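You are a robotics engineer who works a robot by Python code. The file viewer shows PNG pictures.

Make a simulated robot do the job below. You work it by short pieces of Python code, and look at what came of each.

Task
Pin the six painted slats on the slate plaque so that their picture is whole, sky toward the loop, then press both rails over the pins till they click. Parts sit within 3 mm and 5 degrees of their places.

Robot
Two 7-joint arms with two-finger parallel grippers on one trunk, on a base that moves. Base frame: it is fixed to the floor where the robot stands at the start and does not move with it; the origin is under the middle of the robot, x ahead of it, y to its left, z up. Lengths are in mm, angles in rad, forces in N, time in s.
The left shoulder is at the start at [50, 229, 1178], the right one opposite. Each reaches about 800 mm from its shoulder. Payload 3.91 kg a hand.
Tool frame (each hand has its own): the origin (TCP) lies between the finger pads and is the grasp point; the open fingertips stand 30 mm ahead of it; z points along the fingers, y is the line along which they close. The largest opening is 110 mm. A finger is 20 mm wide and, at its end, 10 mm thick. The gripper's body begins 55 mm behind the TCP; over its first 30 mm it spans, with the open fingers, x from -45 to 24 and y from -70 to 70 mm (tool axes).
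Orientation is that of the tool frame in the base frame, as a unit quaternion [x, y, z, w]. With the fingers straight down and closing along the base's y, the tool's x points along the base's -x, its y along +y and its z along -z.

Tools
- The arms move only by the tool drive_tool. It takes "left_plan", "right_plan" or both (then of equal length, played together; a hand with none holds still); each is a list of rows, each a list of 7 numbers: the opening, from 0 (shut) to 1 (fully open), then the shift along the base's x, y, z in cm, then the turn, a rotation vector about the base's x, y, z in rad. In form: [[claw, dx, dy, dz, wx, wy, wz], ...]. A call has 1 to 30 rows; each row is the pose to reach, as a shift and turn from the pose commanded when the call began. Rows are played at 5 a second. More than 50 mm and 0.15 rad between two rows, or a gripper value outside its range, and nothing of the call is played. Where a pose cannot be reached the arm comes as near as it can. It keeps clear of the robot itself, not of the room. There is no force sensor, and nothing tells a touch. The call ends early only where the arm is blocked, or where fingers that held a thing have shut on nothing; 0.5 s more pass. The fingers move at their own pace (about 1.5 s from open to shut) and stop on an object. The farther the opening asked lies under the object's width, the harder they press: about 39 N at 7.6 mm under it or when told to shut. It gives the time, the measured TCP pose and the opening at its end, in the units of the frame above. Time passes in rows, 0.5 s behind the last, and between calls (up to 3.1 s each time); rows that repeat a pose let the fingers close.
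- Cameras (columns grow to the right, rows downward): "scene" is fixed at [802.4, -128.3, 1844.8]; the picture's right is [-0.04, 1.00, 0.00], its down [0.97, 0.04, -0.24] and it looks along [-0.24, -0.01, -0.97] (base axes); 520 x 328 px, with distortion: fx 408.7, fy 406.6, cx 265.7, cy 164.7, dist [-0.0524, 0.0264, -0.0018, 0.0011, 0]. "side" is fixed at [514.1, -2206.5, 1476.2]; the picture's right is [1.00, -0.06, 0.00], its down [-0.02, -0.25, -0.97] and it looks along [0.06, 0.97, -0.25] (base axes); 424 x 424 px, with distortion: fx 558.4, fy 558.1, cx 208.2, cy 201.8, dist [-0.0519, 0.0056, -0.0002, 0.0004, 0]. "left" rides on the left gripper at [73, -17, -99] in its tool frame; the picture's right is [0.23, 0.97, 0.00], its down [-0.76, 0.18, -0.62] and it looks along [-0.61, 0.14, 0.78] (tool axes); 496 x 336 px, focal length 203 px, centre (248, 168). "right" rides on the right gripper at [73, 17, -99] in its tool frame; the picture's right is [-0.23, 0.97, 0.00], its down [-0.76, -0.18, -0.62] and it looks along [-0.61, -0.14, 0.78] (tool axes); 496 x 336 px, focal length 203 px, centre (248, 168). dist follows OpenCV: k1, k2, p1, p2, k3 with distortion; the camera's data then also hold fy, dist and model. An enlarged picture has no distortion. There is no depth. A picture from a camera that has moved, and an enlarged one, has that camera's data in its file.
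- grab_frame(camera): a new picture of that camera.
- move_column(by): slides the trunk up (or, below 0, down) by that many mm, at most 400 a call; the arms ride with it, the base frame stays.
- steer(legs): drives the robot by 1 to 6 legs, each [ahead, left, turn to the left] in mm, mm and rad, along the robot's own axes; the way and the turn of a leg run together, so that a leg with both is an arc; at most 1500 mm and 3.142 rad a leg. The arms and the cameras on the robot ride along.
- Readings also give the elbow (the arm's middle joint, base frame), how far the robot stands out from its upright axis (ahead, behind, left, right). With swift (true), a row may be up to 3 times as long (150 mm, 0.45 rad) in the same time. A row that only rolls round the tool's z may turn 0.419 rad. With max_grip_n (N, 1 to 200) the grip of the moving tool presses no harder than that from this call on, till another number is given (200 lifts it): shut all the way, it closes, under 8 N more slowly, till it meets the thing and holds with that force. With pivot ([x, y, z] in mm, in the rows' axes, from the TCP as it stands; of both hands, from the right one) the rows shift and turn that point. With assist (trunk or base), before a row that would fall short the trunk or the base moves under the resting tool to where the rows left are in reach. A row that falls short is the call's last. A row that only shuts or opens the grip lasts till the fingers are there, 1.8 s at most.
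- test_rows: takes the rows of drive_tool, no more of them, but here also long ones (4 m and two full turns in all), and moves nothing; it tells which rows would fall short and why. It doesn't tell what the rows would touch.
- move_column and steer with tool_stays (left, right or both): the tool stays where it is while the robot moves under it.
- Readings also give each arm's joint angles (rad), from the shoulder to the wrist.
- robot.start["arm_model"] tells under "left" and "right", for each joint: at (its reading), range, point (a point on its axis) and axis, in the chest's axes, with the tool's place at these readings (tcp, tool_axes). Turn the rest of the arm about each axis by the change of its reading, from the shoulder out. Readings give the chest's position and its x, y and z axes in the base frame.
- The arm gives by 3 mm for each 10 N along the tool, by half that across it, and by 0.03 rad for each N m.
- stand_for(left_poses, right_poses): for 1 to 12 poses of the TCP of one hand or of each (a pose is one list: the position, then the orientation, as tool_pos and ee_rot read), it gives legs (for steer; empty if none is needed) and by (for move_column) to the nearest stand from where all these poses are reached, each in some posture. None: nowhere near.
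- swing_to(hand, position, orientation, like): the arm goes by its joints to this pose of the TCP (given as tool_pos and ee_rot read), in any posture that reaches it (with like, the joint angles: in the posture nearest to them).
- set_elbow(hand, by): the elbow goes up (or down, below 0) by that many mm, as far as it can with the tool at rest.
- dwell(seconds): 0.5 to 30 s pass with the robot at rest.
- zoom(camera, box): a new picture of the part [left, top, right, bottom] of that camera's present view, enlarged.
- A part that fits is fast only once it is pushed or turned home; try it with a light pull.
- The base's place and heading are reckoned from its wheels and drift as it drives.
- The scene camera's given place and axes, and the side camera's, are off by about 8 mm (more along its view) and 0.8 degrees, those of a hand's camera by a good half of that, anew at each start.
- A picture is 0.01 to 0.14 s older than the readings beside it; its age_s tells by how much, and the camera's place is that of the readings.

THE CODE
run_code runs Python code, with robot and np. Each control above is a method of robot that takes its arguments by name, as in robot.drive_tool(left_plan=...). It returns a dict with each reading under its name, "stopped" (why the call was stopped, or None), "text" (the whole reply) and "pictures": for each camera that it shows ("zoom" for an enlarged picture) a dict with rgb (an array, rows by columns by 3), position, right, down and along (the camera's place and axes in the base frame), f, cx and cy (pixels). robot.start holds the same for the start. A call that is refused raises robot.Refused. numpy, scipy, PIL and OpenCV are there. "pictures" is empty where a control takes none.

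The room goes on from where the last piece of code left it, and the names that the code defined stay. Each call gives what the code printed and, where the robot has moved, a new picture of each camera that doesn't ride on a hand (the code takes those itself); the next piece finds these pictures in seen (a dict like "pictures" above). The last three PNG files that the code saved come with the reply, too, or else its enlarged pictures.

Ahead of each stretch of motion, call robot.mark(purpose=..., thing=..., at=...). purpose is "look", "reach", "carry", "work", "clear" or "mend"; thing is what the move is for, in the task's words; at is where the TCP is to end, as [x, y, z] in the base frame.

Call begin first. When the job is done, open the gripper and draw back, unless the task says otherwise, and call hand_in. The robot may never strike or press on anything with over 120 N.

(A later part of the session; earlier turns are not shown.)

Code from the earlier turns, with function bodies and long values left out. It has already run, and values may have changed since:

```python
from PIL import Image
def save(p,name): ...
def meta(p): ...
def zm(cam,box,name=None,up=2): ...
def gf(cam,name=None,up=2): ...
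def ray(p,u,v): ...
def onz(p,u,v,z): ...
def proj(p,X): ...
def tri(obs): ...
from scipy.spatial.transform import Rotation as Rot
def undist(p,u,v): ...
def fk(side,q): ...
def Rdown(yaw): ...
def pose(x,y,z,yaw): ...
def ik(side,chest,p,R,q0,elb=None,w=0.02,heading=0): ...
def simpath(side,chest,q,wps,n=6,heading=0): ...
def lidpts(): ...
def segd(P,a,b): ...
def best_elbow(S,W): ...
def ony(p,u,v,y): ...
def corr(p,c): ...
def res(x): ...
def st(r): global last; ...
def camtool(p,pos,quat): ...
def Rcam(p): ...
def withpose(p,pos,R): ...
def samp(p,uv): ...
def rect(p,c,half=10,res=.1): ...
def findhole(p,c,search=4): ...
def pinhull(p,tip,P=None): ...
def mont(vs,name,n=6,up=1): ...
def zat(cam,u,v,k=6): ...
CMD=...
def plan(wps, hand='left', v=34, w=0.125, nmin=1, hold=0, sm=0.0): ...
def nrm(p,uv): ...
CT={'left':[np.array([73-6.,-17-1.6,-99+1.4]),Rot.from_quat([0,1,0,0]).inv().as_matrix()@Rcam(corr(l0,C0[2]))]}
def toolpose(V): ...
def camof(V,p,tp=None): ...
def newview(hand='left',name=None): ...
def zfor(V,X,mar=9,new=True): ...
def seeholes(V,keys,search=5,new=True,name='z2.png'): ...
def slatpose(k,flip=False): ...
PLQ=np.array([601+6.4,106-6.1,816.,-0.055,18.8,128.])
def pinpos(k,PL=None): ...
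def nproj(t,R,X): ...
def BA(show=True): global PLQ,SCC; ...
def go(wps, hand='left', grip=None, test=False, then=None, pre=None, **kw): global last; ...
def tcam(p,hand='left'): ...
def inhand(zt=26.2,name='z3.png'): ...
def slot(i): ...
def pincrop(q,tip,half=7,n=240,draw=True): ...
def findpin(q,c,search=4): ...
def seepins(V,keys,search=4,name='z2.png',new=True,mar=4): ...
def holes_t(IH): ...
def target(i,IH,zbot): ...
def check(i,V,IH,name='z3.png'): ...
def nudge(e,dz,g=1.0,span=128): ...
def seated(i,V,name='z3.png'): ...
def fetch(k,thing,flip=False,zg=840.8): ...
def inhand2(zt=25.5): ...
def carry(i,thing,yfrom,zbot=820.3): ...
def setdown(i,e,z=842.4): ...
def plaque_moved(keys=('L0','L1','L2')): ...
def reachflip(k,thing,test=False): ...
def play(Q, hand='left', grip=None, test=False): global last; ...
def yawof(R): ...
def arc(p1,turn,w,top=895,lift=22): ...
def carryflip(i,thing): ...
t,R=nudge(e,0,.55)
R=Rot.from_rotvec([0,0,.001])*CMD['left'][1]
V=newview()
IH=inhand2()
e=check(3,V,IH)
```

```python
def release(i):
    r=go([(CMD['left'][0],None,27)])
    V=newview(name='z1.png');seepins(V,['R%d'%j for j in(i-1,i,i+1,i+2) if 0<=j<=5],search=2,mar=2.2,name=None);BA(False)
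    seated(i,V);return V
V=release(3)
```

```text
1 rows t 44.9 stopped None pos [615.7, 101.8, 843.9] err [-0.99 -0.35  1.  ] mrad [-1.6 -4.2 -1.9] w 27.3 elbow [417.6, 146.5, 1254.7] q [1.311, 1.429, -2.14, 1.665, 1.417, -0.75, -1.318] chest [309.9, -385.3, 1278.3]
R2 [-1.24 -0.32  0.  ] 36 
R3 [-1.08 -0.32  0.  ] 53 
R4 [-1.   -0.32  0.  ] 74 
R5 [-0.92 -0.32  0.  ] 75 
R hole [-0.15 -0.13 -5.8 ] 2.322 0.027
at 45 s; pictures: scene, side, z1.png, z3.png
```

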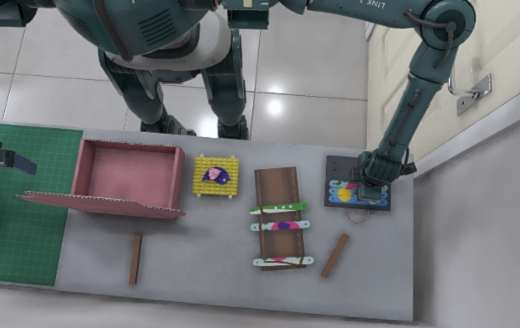

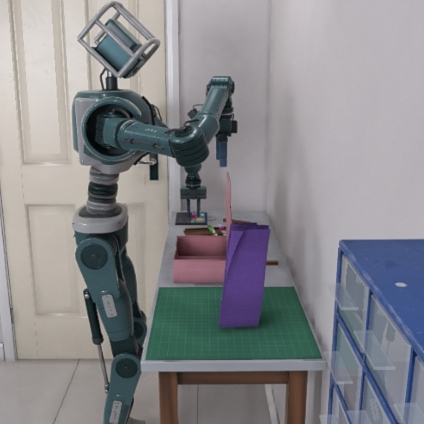

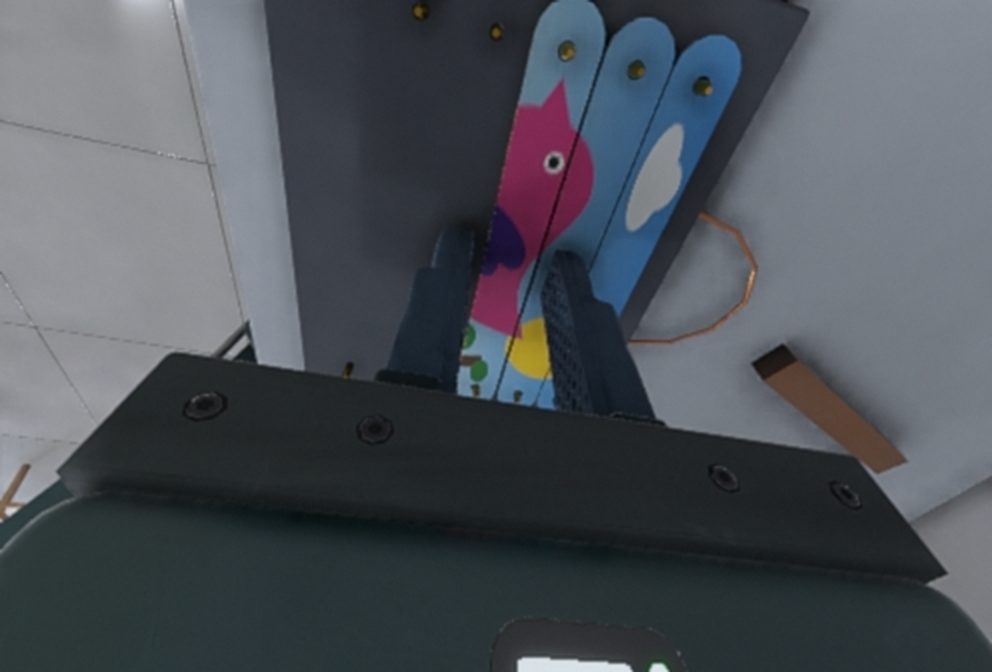

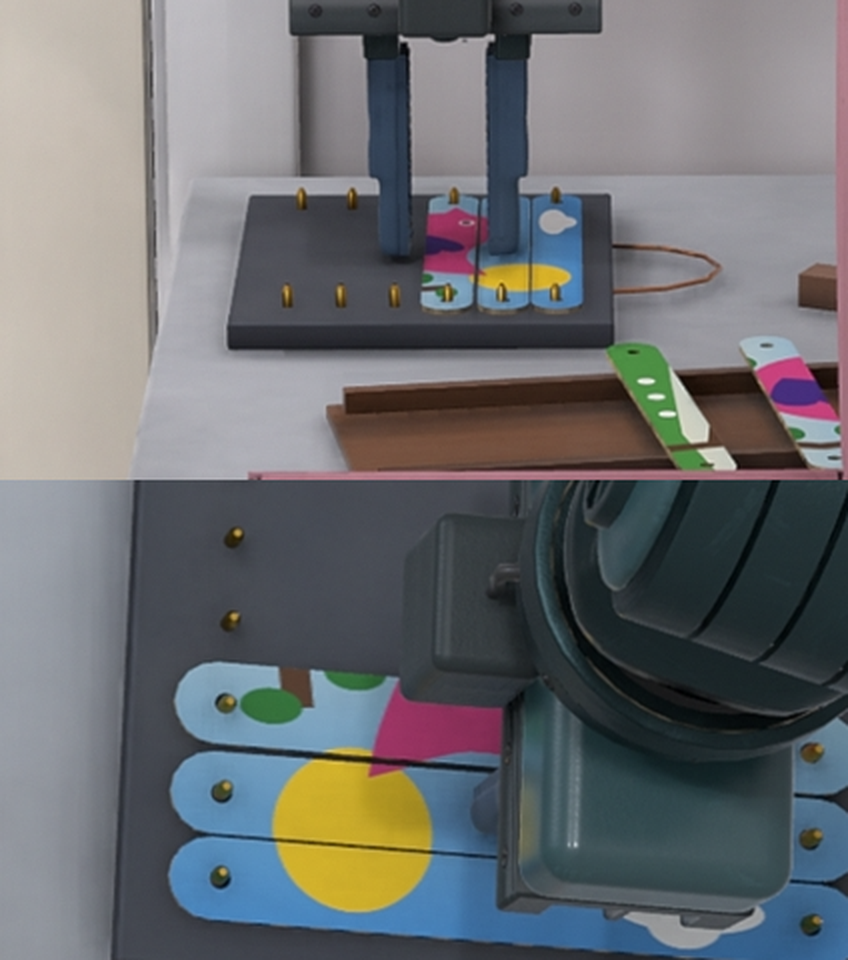

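```python
def sideview(name='z1.png',n=3):
    a=np.mean([np.asarray(zat('side',192,222)['rgb']).astype(float) for _ in range(n)],axis=0)
    Image.fromarray(a[140:245,105:320].astype(np.uint8)).resize((215*5,105*5),Image.LANCZOS).save(name)
sideview();plaque_moved(('L1','L2','L4','L5'))
g=zm('left',[205,160,288,216],'z2.png')
```

```text
plaque shift [[0.01, -0.03], [-0.03, -0.0], [-0.01, -0.06], [0.08, -0.03]]
at 45 s; pictures: z1.png, z2.png
```

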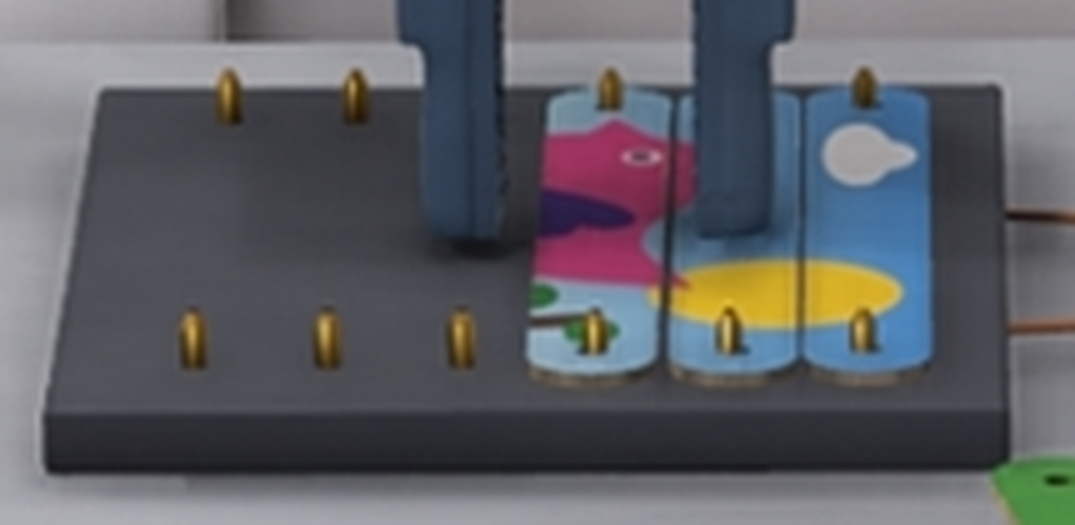

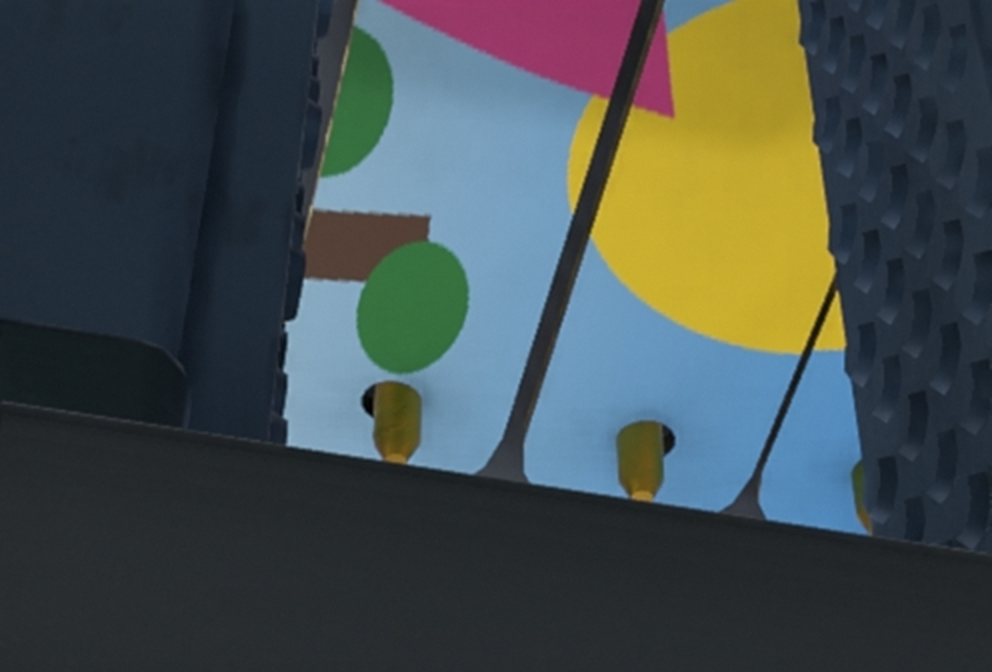

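```python
r=fetch('D',"slat with the bird's body",zg=841.0)
assert 16<r['left_width']<18.5
IH=inhand2();assert abs(IH['h'][0]-64)<2 and 24<IH['zt']<27.5
r=carry(2,"slat with the bird's body",slatpose('D')[1],zbot=PLQ[2]+3.2)
V=newview();seepins(V,['L0','R1','R3','R4','R5'],search=2.5,mar=2.2);BA(False);IH=inhand2();e=check(2,V,IH)
```

```text
13 every row is in reach
14 rows t 48.9 stopped None pos [725.0, -100.2, 838.9] err [ 0.79 -0.94 -2.1 ] mrad [1.4 1.5 3.1] w 17.3 elbow [561.3, 73.6, 1214.5] q [1.309, 0.887, -2.039, 1.641, 1.311, -0.927, -0.6] chest [309.3, -386.6, 1278.0]
edge 1 y0 9.02 slope -1.9 mrad mad 0.008 51
edge -1 y0 -8.96 slope -3.7 mrad mad 0.026 51
hole [64.75 -0.15 25.5 ] r 2.29 mid y0 0.03 y64 -0.15 slope -2.8 width0 17.99 width64 18.10
hole in tool [64.76 -0.21 25.13]
14 every row is in reach
14 rows t 51.9 stopped None pos [600.0, 101.6, 848.3] err [ 1.44 -0.48  0.15] mrad [ 0.   0.  -1.8] w 17.2 elbow [398.0, 152.6, 1258.2] q [1.264, 1.492, -2.086, 1.728, 1.372, -0.766, -1.307] chest [309.3, -386.6, 1278.0]
L0 [ 0.58 -0.9   0.  ] 66 
R1 [ 0.74 -0.5   0.  ] 38 
R3 [ 0.86 -0.54  0.  ] 62 
R4 [ 0.86 -0.54  0.  ] 69 
R5 [ 0.82 -0.54  0.  ] 68 
edge 1 y0 9.01 slope -2.2 mrad mad 0.005 51
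edge -1 y0 -8.94 slope -5.1 mrad mad 0.044 51
hole [64.73 -0.15 25.5 ] r 2.27 mid y0 0.04 y64 -0.19 slope -3.6 width0 17.95 width64 18.14
hole in tool [64.74 -0.22 25.07]
hole top - pin tip: L [0.43 0.07 5.21] R [0.52 0.07 5.29] fit-cmd [ 0.5   0.02 -0.16] [ 0.61 -0.23 -1.7 ]
scene L [ 0.35 -0.02  5.21] 2.16 0.026
at 52 s; pictures: scene, side, z2.png, z3.png
```

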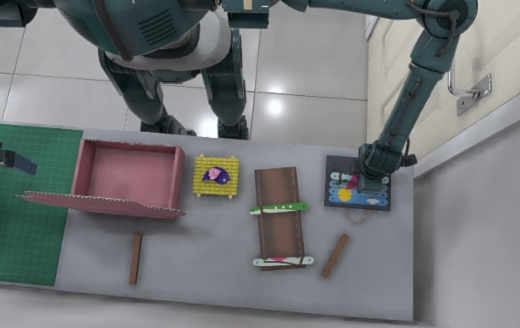

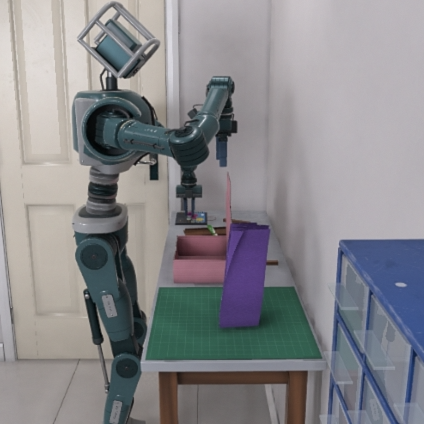

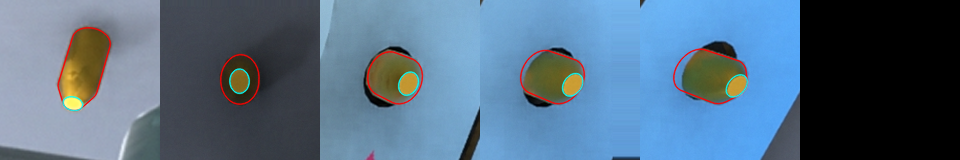

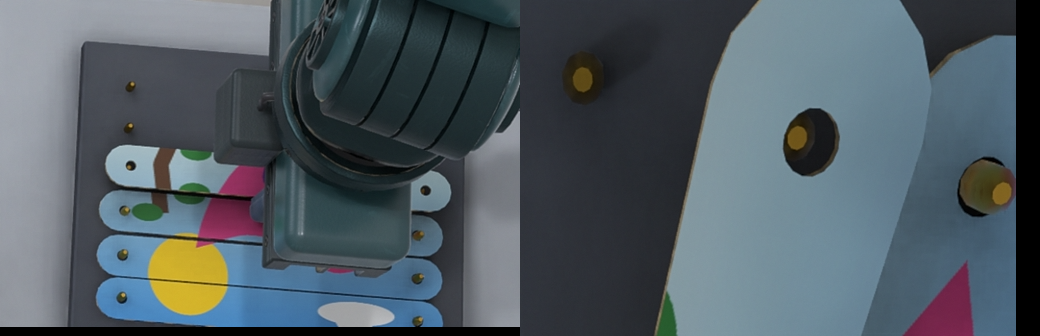

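```python
def lower(i,dx,dy,dyaw=0,z=842.9):
    p,R,w=CMD['left'];R=Rot.from_rotvec([0,0,dyaw])*R
    r=go([(p+[dx,dy,-1.5],R,0),([p[0]+dx,p[1]+dy,z],R,0)],nmin=3)
    V=newview();seepins(V,['R%d'%j for j in(i-1,i+1,i+2,i+3) if 0<=j<=5],search=2.2,mar=2.2,name=None);BA(False);e=check(i,V,IH,'z2.png')
    return e
e=lower(2,-.6,0)
if abs(e[:,:2]).max()<.75 and e[:,2].max()<.6:
    V=release(2);sideview('z2.png')
```

```text
3 rows t 52.7 stopped None pos [598.9, 102.3, 842.4] err [ 0.94  0.22 -0.5 ] mrad [ 0.   0.  -1.8] w 17.2 elbow [399.1, 148.0, 1254.5] q [1.25, 1.478, -2.091, 1.714, 1.372, -0.747, -1.304] chest [309.4, -386.5, 1278.0]
R1 [0.56 0.6  0.  ] 46 
R3 [0.44 0.6  0.  ] 63 
R4 [0.36 0.64 0.  ] 67 
R5 [0.24 0.64 0.  ] 73 
hole top - pin tip: L [-0.35  0.23 -0.6 ] R [-0.46  0.23 -0.61] fit-cmd [ 0.28  0.24 -0.82] [-0.08 -0.55 -0.38]
scene L [-0.47  0.15 -0.6 ] 2.16 0.023
1 rows t 53.4 stopped None pos [599.4, 102.7, 841.5] err [ 1.44  0.62 -1.4 ] mrad [ 0.   0.  -1.8] w 26.9 elbow [402.2, 150.1, 1254.0] q [1.25, 1.477, -2.091, 1.71, 1.374, -0.749, -1.304] chest [309.3, -386.5, 1278.0]
R1 [-0.08  0.44  0.  ] 37 
R2 [-0.12  0.44  0.  ] 38 
R3 [-0.24  0.44  0.  ] 59 
R4 [-0.36  0.48  0.  ] 71 
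R hole [-0.12  0.15 -5.8 ] 2.308 0.039
at 53 s; pictures: scene, side, z1.png, z3.png, z2.png
```

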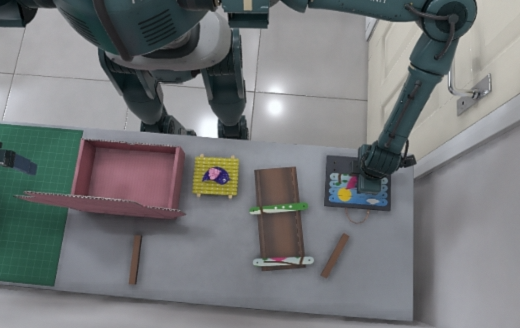

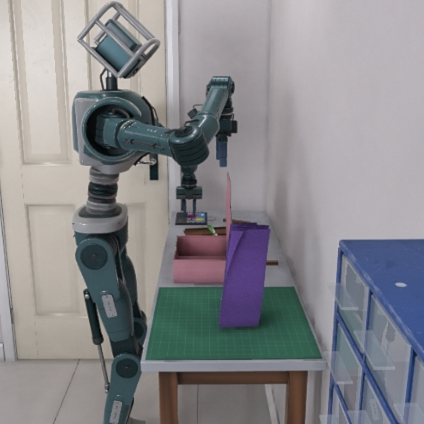

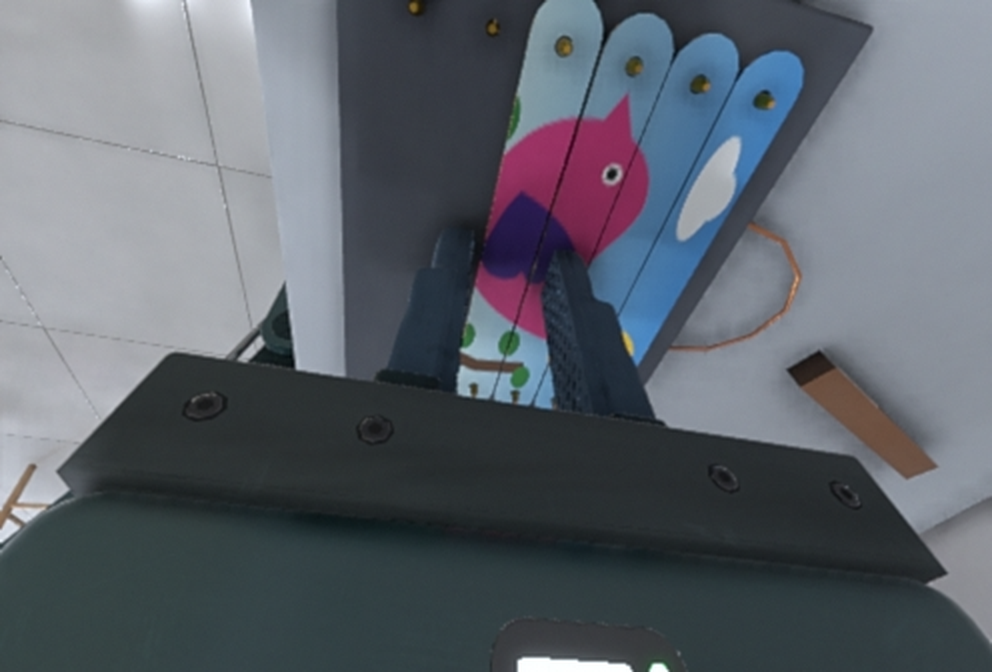

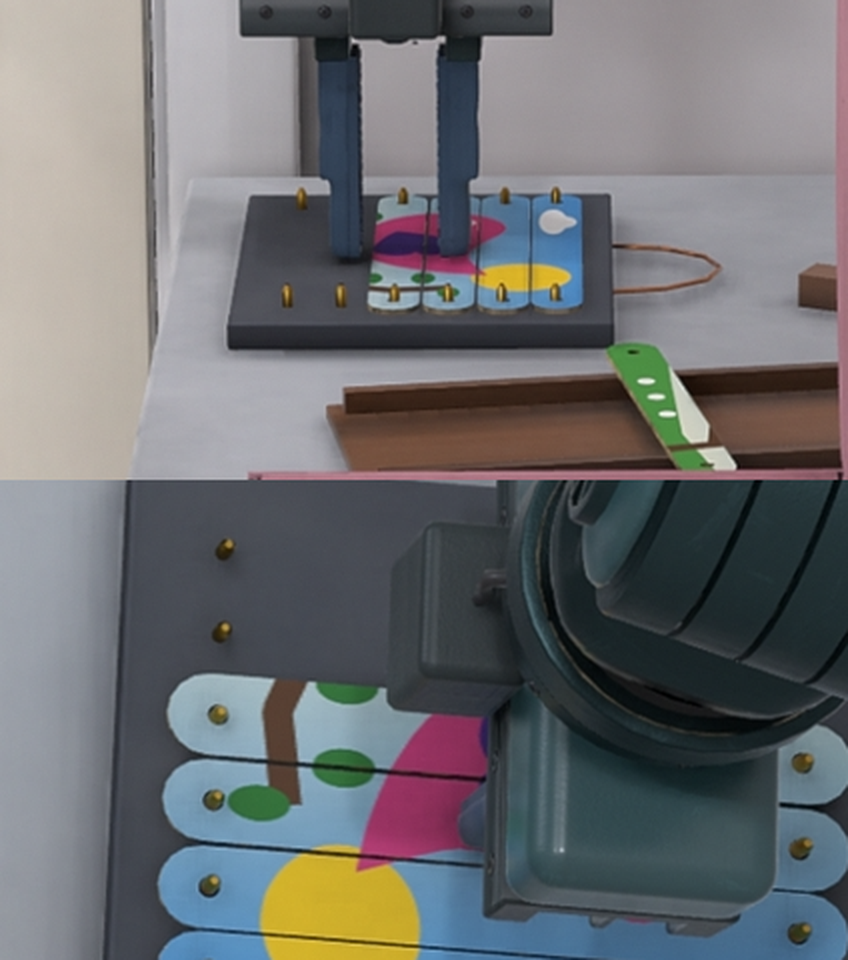

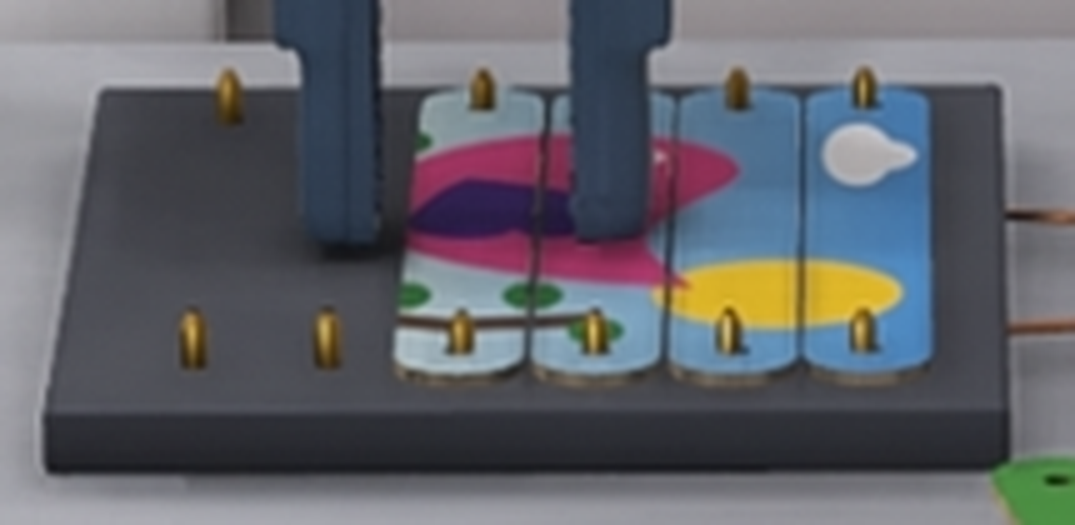

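```python
c,yw=slatpose('F',True);c=c+[-1,0,0]
robot.mark(purpose='reach',thing="slat with the branch",at=[c[0],c[1],841.2])
turn=yw-yawof(CMD['left'][1])
r=play(arc([c[0],c[1],868],turn,34)+[([c[0],c[1],854],turn,34),([c[0],c[1],845],turn,34),([c[0],c[1],841.2],turn,34),([c[0],c[1],841.2],turn,0)],grip=15)
IH=inhand2();g=gf('left','z1.png')
```

```text
every row is in reach
29 rows t 60.6 stopped None pos [813.3, -90.8, 841.8] err [ 2.43 -0.08  0.6 ] mrad [ 1.5 -1.4 -0.3] w 17.4 elbow [585.4, 33.7, 1188.6] q [1.22, 0.73, -1.831, 1.246, 1.459, -1.019, 2.22] chest [309.3, -386.6, 1277.9]
edge 1 y0 8.85 slope -2.6 mrad mad 0.016 51
edge -1 y0 -9.19 slope -1.4 mrad mad 0.008 51
hole [63.45 -0.28 25.5 ] r 2.26 mid y0 -0.17 y64 -0.30 slope -2.0 width0 18.04 width64 17.97
hole in tool [63.45 -0.28 25.51]
at 61 s; pictures: scene, side, z1.png
```

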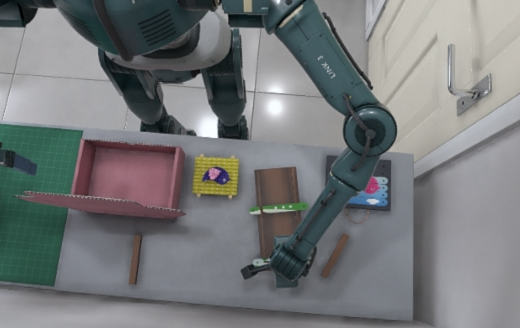

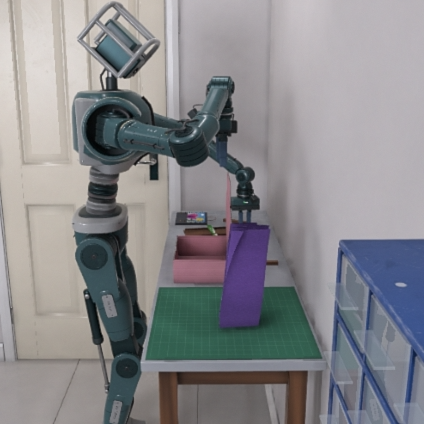

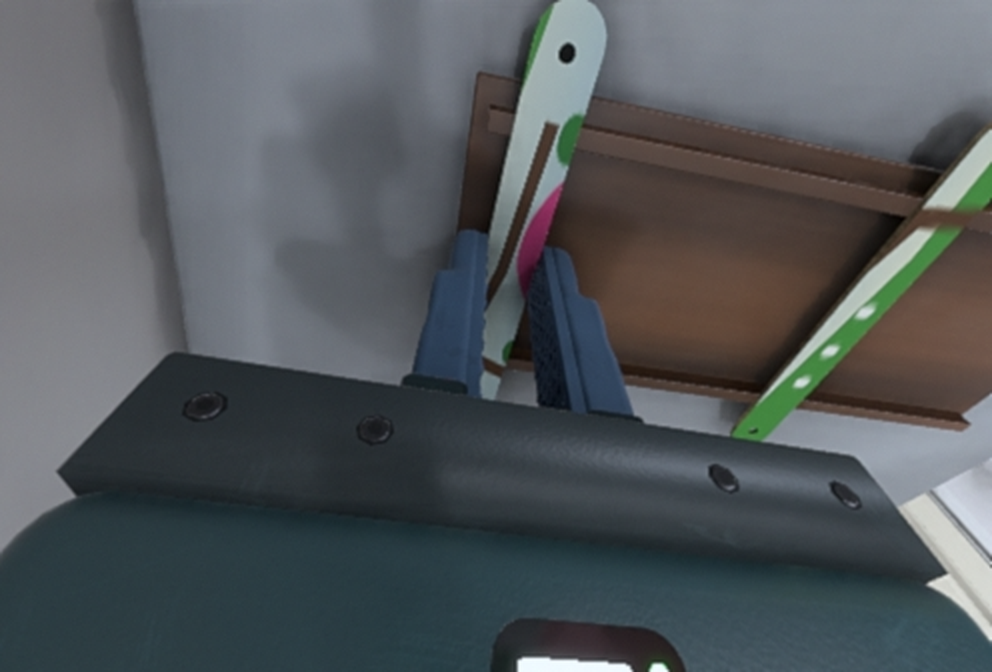

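```python
gc=zm('scene',[232,230,330,292],'z1.png');tF=np.array(last['left_tool_pos']);RF=Rot.from_quat(last['left_ee_rot'])
def inhand2(zt=25.5):
    IH=inhand(zt,None);c=CT['left'][0];k1=18.02/(IH['wd'][0]+38*IH['wd'][1]);k2=-c[1]/(IH['mid'][0]-c[1]);k=.3*k1+.7*k2
    IH['h']=c+(IH['h']-c)*k;IH['zt']=IH['h'][2];print('hole in tool',IH['h']);return IH
IH=inhand2()
_target=target
def target(i,IH,zbot):
    t,R=_target(i,IH,zbot);return t+[-.7,-.2,0],R
r=carryflip(1,"slat with the branch")
V=newview();seepins(V,['R0','R2','R3','R4','R5'],search=2.5,mar=2.2);BA(False);IH=inhand2();e=check(1,V,IH)
```

```text
edge 1 y0 8.86 slope -2.7 mrad mad 0.016 51
edge -1 y0 -9.20 slope -1.3 mrad mad 0.008 51
hole [63.45 -0.28 25.5 ] r 2.26 mid y0 -0.17 y64 -0.30 slope -2.0 width0 18.05 width64 17.97
hole in tool [63.42 -0.16 26.32]
every row is in reach
27 rows t 66.4 stopped None pos [578.4, 103.9, 849.1] err [-0.93 -0.53 -0.28] mrad [0.  0.  2.2] w 17.3 elbow [384.3, 154.0, 1262.4] q [1.199, 1.546, -2.039, 1.773, 1.337, -0.756, -1.299] chest [309.0, -386.3, 1277.4]
R0 [-0.38  0.42  0.  ] 44 
R2 [-0.42  0.42  0.  ] 59 
R3 [-0.46  0.42  0.  ] 68 
R4 [-0.58  0.46  0.  ] 67 
R5 [-0.66  0.46  0.  ] 65 
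edge 1 y0 8.86 slope -2.6 mrad mad 0.014 51
edge -1 y0 -9.24 slope -0.8 mrad mad 0.033 51
hole [63.44 -0.26 25.5 ] r 2.25 mid y0 -0.19 y64 -0.29 slope -1.7 width0 18.10 width64 17.99
hole in tool [63.41 -0.13 26.34]
hole top - pin tip: L [-0.28 -0.3   4.99] R [-0.44 -0.29  5.11] fit-cmd [ 0.27 -0.07 -0.46] [ 0.88 -1.27  1.55]
scene L [-0.11 -0.34  4.99] 2.16 0.032
at 66 s; pictures: scene, side, z1.png, z2.png, z3.png
```

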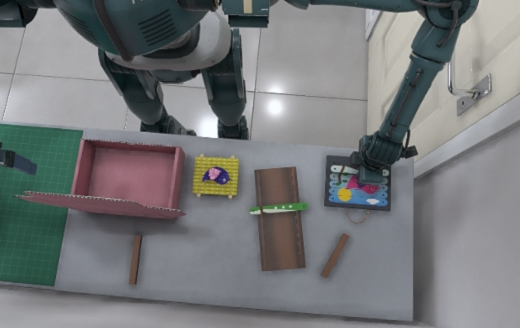

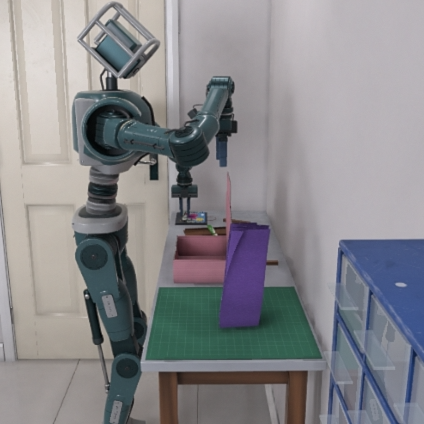

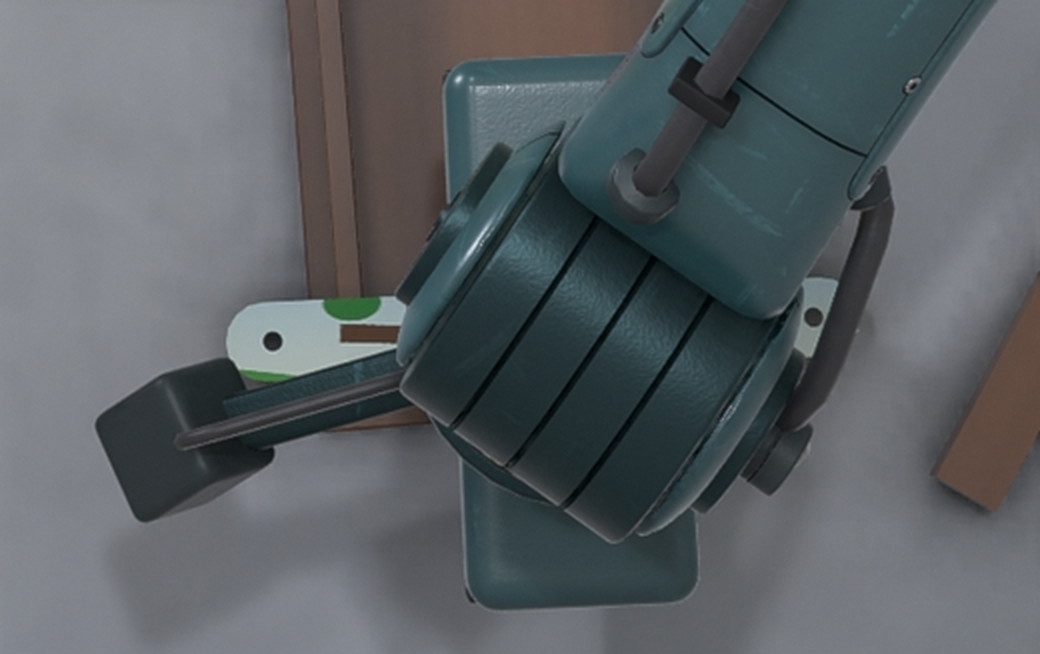

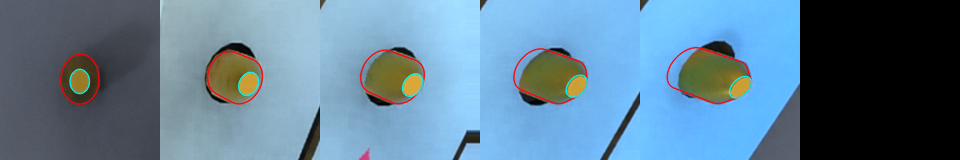

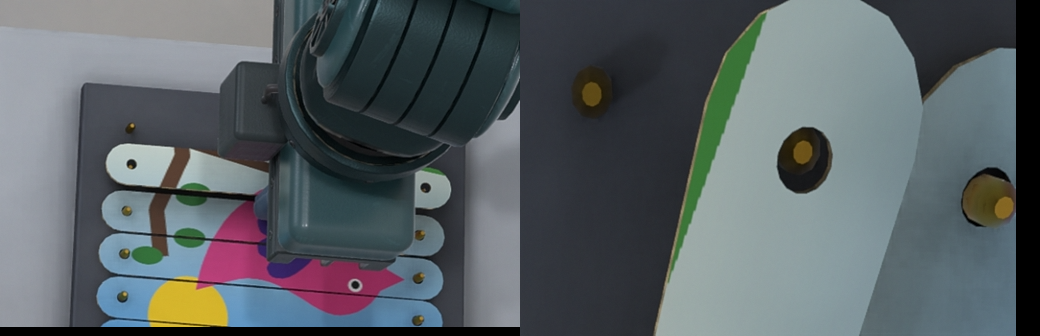

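```python
e=lower(1,0,0.1,z=843.0)
if abs(e[:,:2]).max()<.8 and e[:,2].max()<.6:
    V=release(1);sideview('z2.png')
```

```text
3 rows t 67.3 stopped None pos [580.5, 103.2, 842.1] err [ 1.17 -1.33 -0.9 ] mrad [0.  0.  2.2] w 17.3 elbow [384.5, 152.7, 1258.5] q [1.187, 1.529, -2.046, 1.758, 1.337, -0.737, -1.293] chest [309.1, -386.2, 1277.4]
R0 [-0.12 -0.4   0.  ] 42 
R2 [-0.32 -0.36  0.  ] 55 
R3 [-0.52 -0.32  0.  ] 63 
R4 [-0.72 -0.32  0.  ] 72 
hole top - pin tip: L [ 0.03 -0.59 -1.38] R [-0.15 -0.58 -1.36] fit-cmd [ 0.55 -0.47 -0.55] [ 0.11 -1.53  1.87]
scene L [ 0.01 -0.49 -1.38] 2.21 0.038
1 rows t 67.9 stopped None pos [580.4, 103.1, 842.2] err [ 1.07 -1.43 -0.8 ] mrad [0.  0.  2.2] w 27.2 elbow [384.5, 152.7, 1258.5] q [1.187, 1.529, -2.046, 1.758, 1.337, -0.737, -1.293] chest [309.0, -386.3, 1277.4]
R0 [-0.04 -0.4   0.  ] 35 
R1 [-0.12 -0.4   0.  ] 29 
R2 [-0.24 -0.4   0.  ] 52 
R3 [-0.44 -0.36  0.  ] 66 
R hole [-0.23 -0.47 -5.8 ] 2.359 0.059
at 68 s; pictures: scene, side, z1.png, z3.png, z2.png
```

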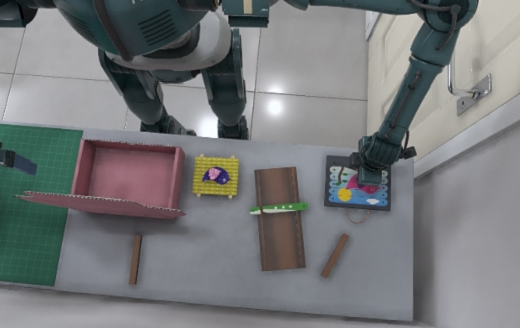

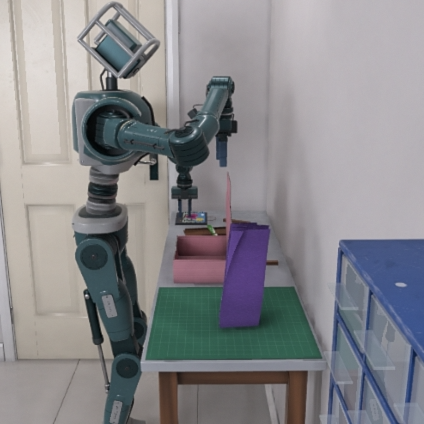

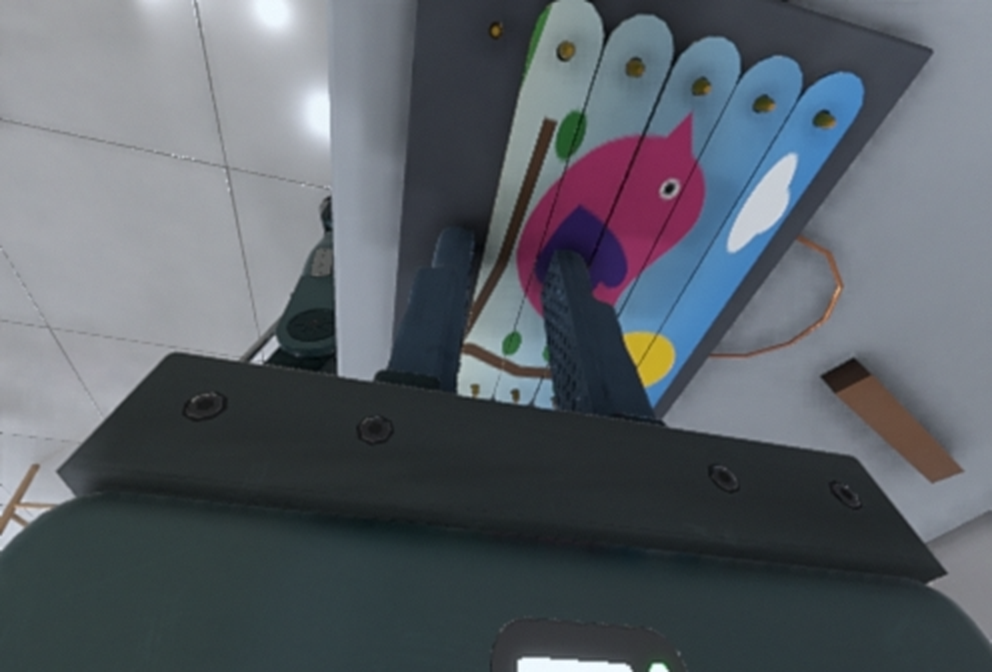

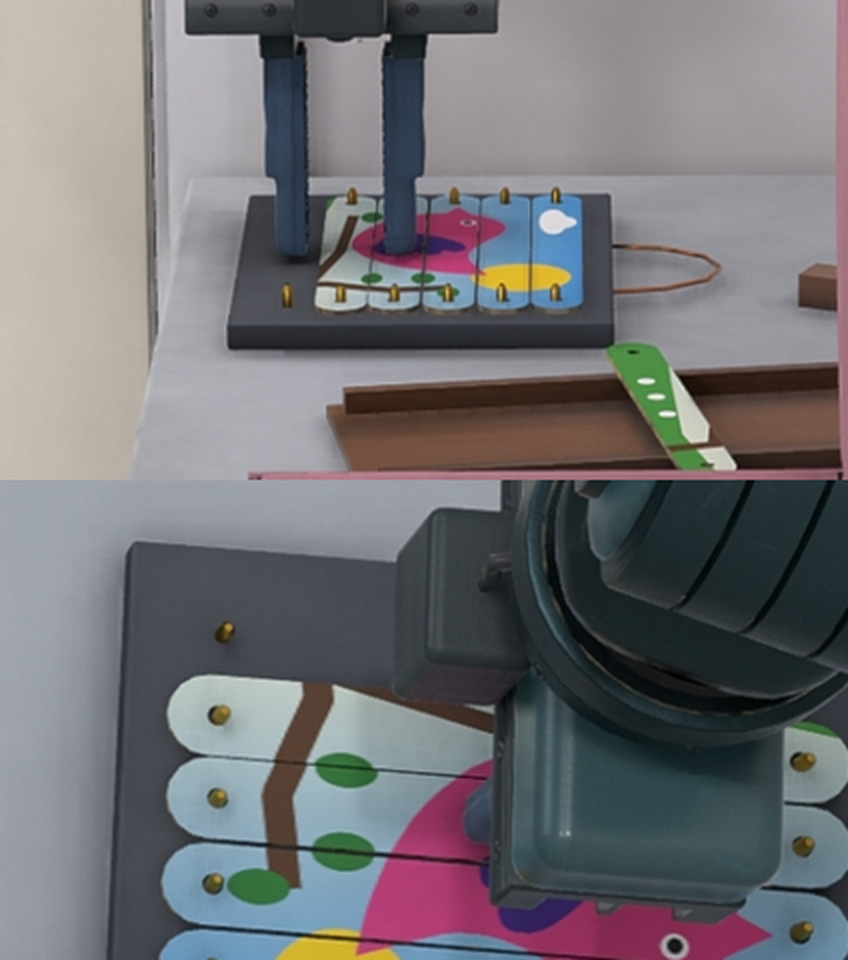

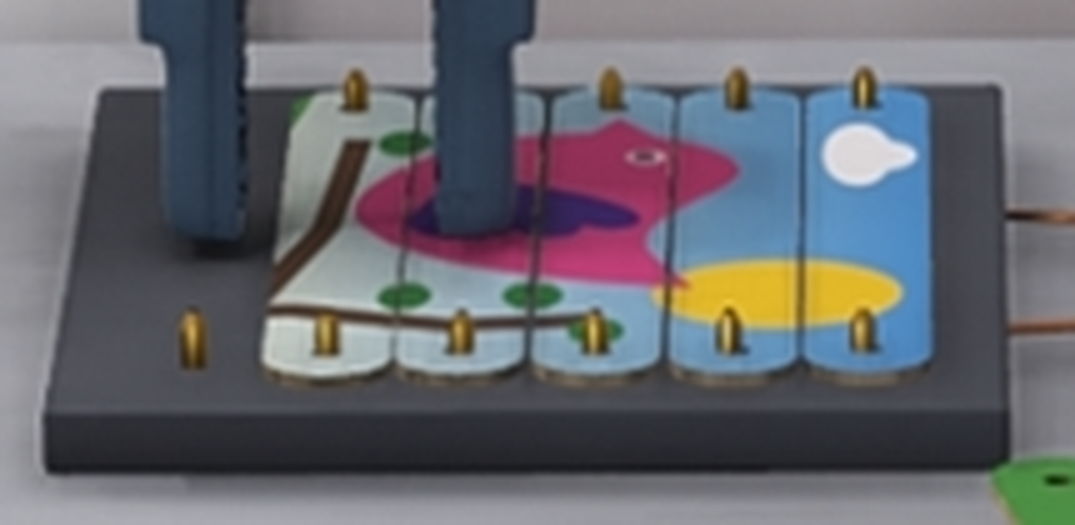

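```python
r=fetch('C',"grass slat",zg=841.2)
assert 16<r['left_width']<18.5
IH=inhand2();assert abs(IH['h'][0]-64)<2 and 24<IH['zt']<27.5
def target(i,IH,zbot):
    t,R=_target(i,IH,zbot);return t+[-.7,0,0],R
r=carry(0,"grass slat",slatpose('C')[1],zbot=PLQ[2]+3.2)
V=newview();seepins(V,['R1','R2','R3','R4','R5'],search=2.5,mar=2.2);BA(False);IH=inhand2();e=check(0,V,IH)
```

```text
13 every row is in reach
14 rows t 71.9 stopped None pos [680.7, -103.4, 841.3] err [0.29 0.19 0.1 ] mrad [ 1.2  4.3 -2. ] w 17.4 elbow [535.6, 87.4, 1210.1] q [1.248, 0.976, -2.005, 1.806, 1.168, -0.956, -0.45] chest [309.0, -386.3, 1277.9]
edge 1 y0 9.04 slope -1.9 mrad mad 0.013 51
edge -1 y0 -9.01 slope -1.1 mrad mad 0.004 51
hole [64.72 -0.11 25.5 ] r 2.31 mid y0 0.01 y64 -0.08 slope -1.5 width0 18.05 width64 18.00
hole in tool [64.73 -0.12 25.44]
15 every row is in reach
15 rows t 75.1 stopped None pos [560.2, 103.6, 847.9] err [-0.21 -0.87 -0.38] mrad [0.  0.  2.8] w 16.9 elbow [371.4, 151.7, 1264.8] q [1.185, 1.585, -2.059, 1.81, 1.302, -0.73, -1.281] chest [309.0, -386.2, 1277.9]
R1 [0.18 0.38 0.  ] 47 
R2 [0.22 0.38 0.  ] 60 
R3 [0.18 0.38 0.  ] 66 
R4 [0.18 0.38 0.  ] 67 
R5 [0.18 0.38 0.  ] 63 
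edge 1 y0 8.99 slope -1.6 mrad mad 0.011 51
edge -1 y0 -9.02 slope -0.9 mrad mad 0.006 51
hole [64.72 -0.1  25.5 ] r 2.26 mid y0 -0.01 y64 -0.09 slope -1.2 width0 18.01 width64 17.96
hole in tool [64.71 -0.08 25.63]
hole top - pin tip: L [-0.02 -0.6   4.45] R [-0.46 -0.58  4.36] fit-cmd [ 0.46 -0.53 -0.81] [-0.67  0.01  3.53]
scene L [ 0.12 -0.72  4.45] 2.17 0.035
at 75 s; pictures: scene, side, z2.png, z3.png
```

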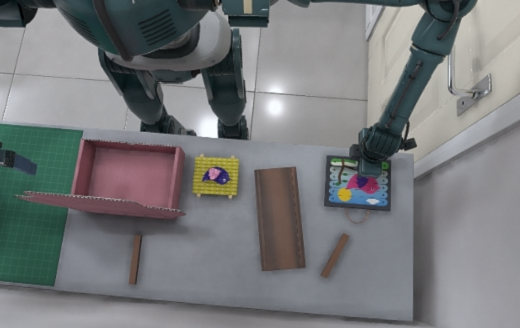

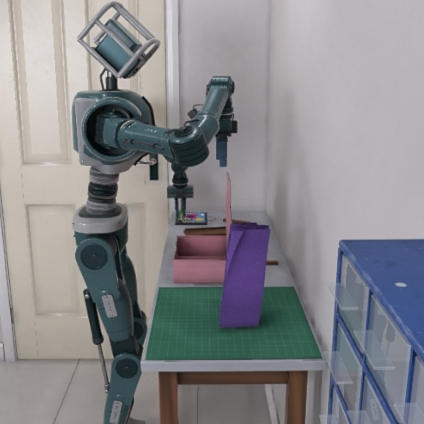

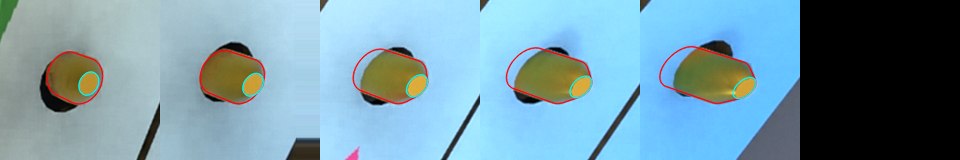

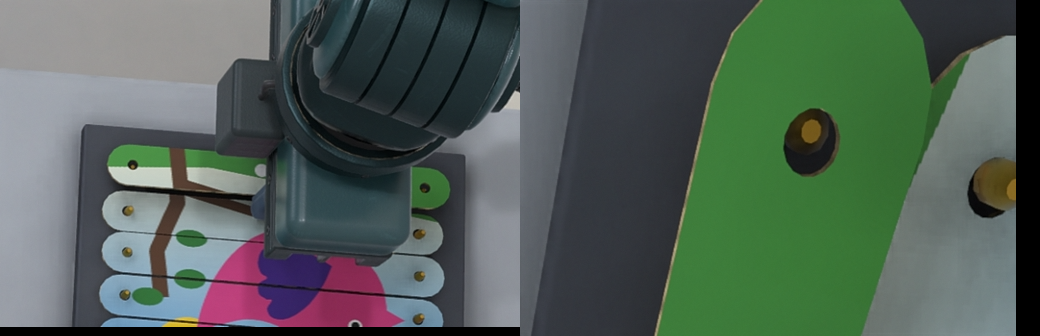

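```python
e=lower(0,-.1,0.5,z=843.1)
if abs(e[:,:2]).max()<.8 and e[:,2].max()<.6:
    V=release(0);sideview('z2.png')
```

```text
3 rows t 76.0 stopped None pos [560.7, 106.0, 842.7] err [ 0.39  1.03 -0.4 ] mrad [-2.9 -2.7  2.8] w 16.9 elbow [373.9, 152.2, 1262.0] q [1.176, 1.571, -2.065, 1.794, 1.304, -0.71, -1.281] chest [309.0, -386.3, 1277.9]
R1 [-0.04  0.4   0.  ] 48 
R2 [-0.08  0.44  0.  ] 61 
R3 [-0.16  0.44  0.  ] 64 
hole top - pin tip: L [ 0.34  0.37 -0.81] R [-0.15  0.4  -1.07] fit-cmd [ 0.85  0.02 -0.99] [-2.19 -1.92  3.8 ]
scene L [ 0.2   0.26 -0.81] 2.21 0.031
1 rows t 76.6 stopped None pos [560.7, 106.1, 842.6] err [ 0.39  1.13 -0.5 ] mrad [ 1.4 -1.5 -2.8] w 27.1 elbow [373.9, 152.2, 1262.0] q [1.175, 1.571, -2.065, 1.794, 1.304, -0.71, -1.286] chest [309.0, -386.2, 1277.9]
R0 [-0.12  0.64  0.  ] 49 
R1 [-0.12  0.64  0.  ] 48 
R2 [-0.16  0.64  0.  ] 69 
R hole [ 0.02  0.34 -5.8 ] 2.325 0.022
at 77 s; pictures: scene, side, z1.png, z3.png, z2.png
```

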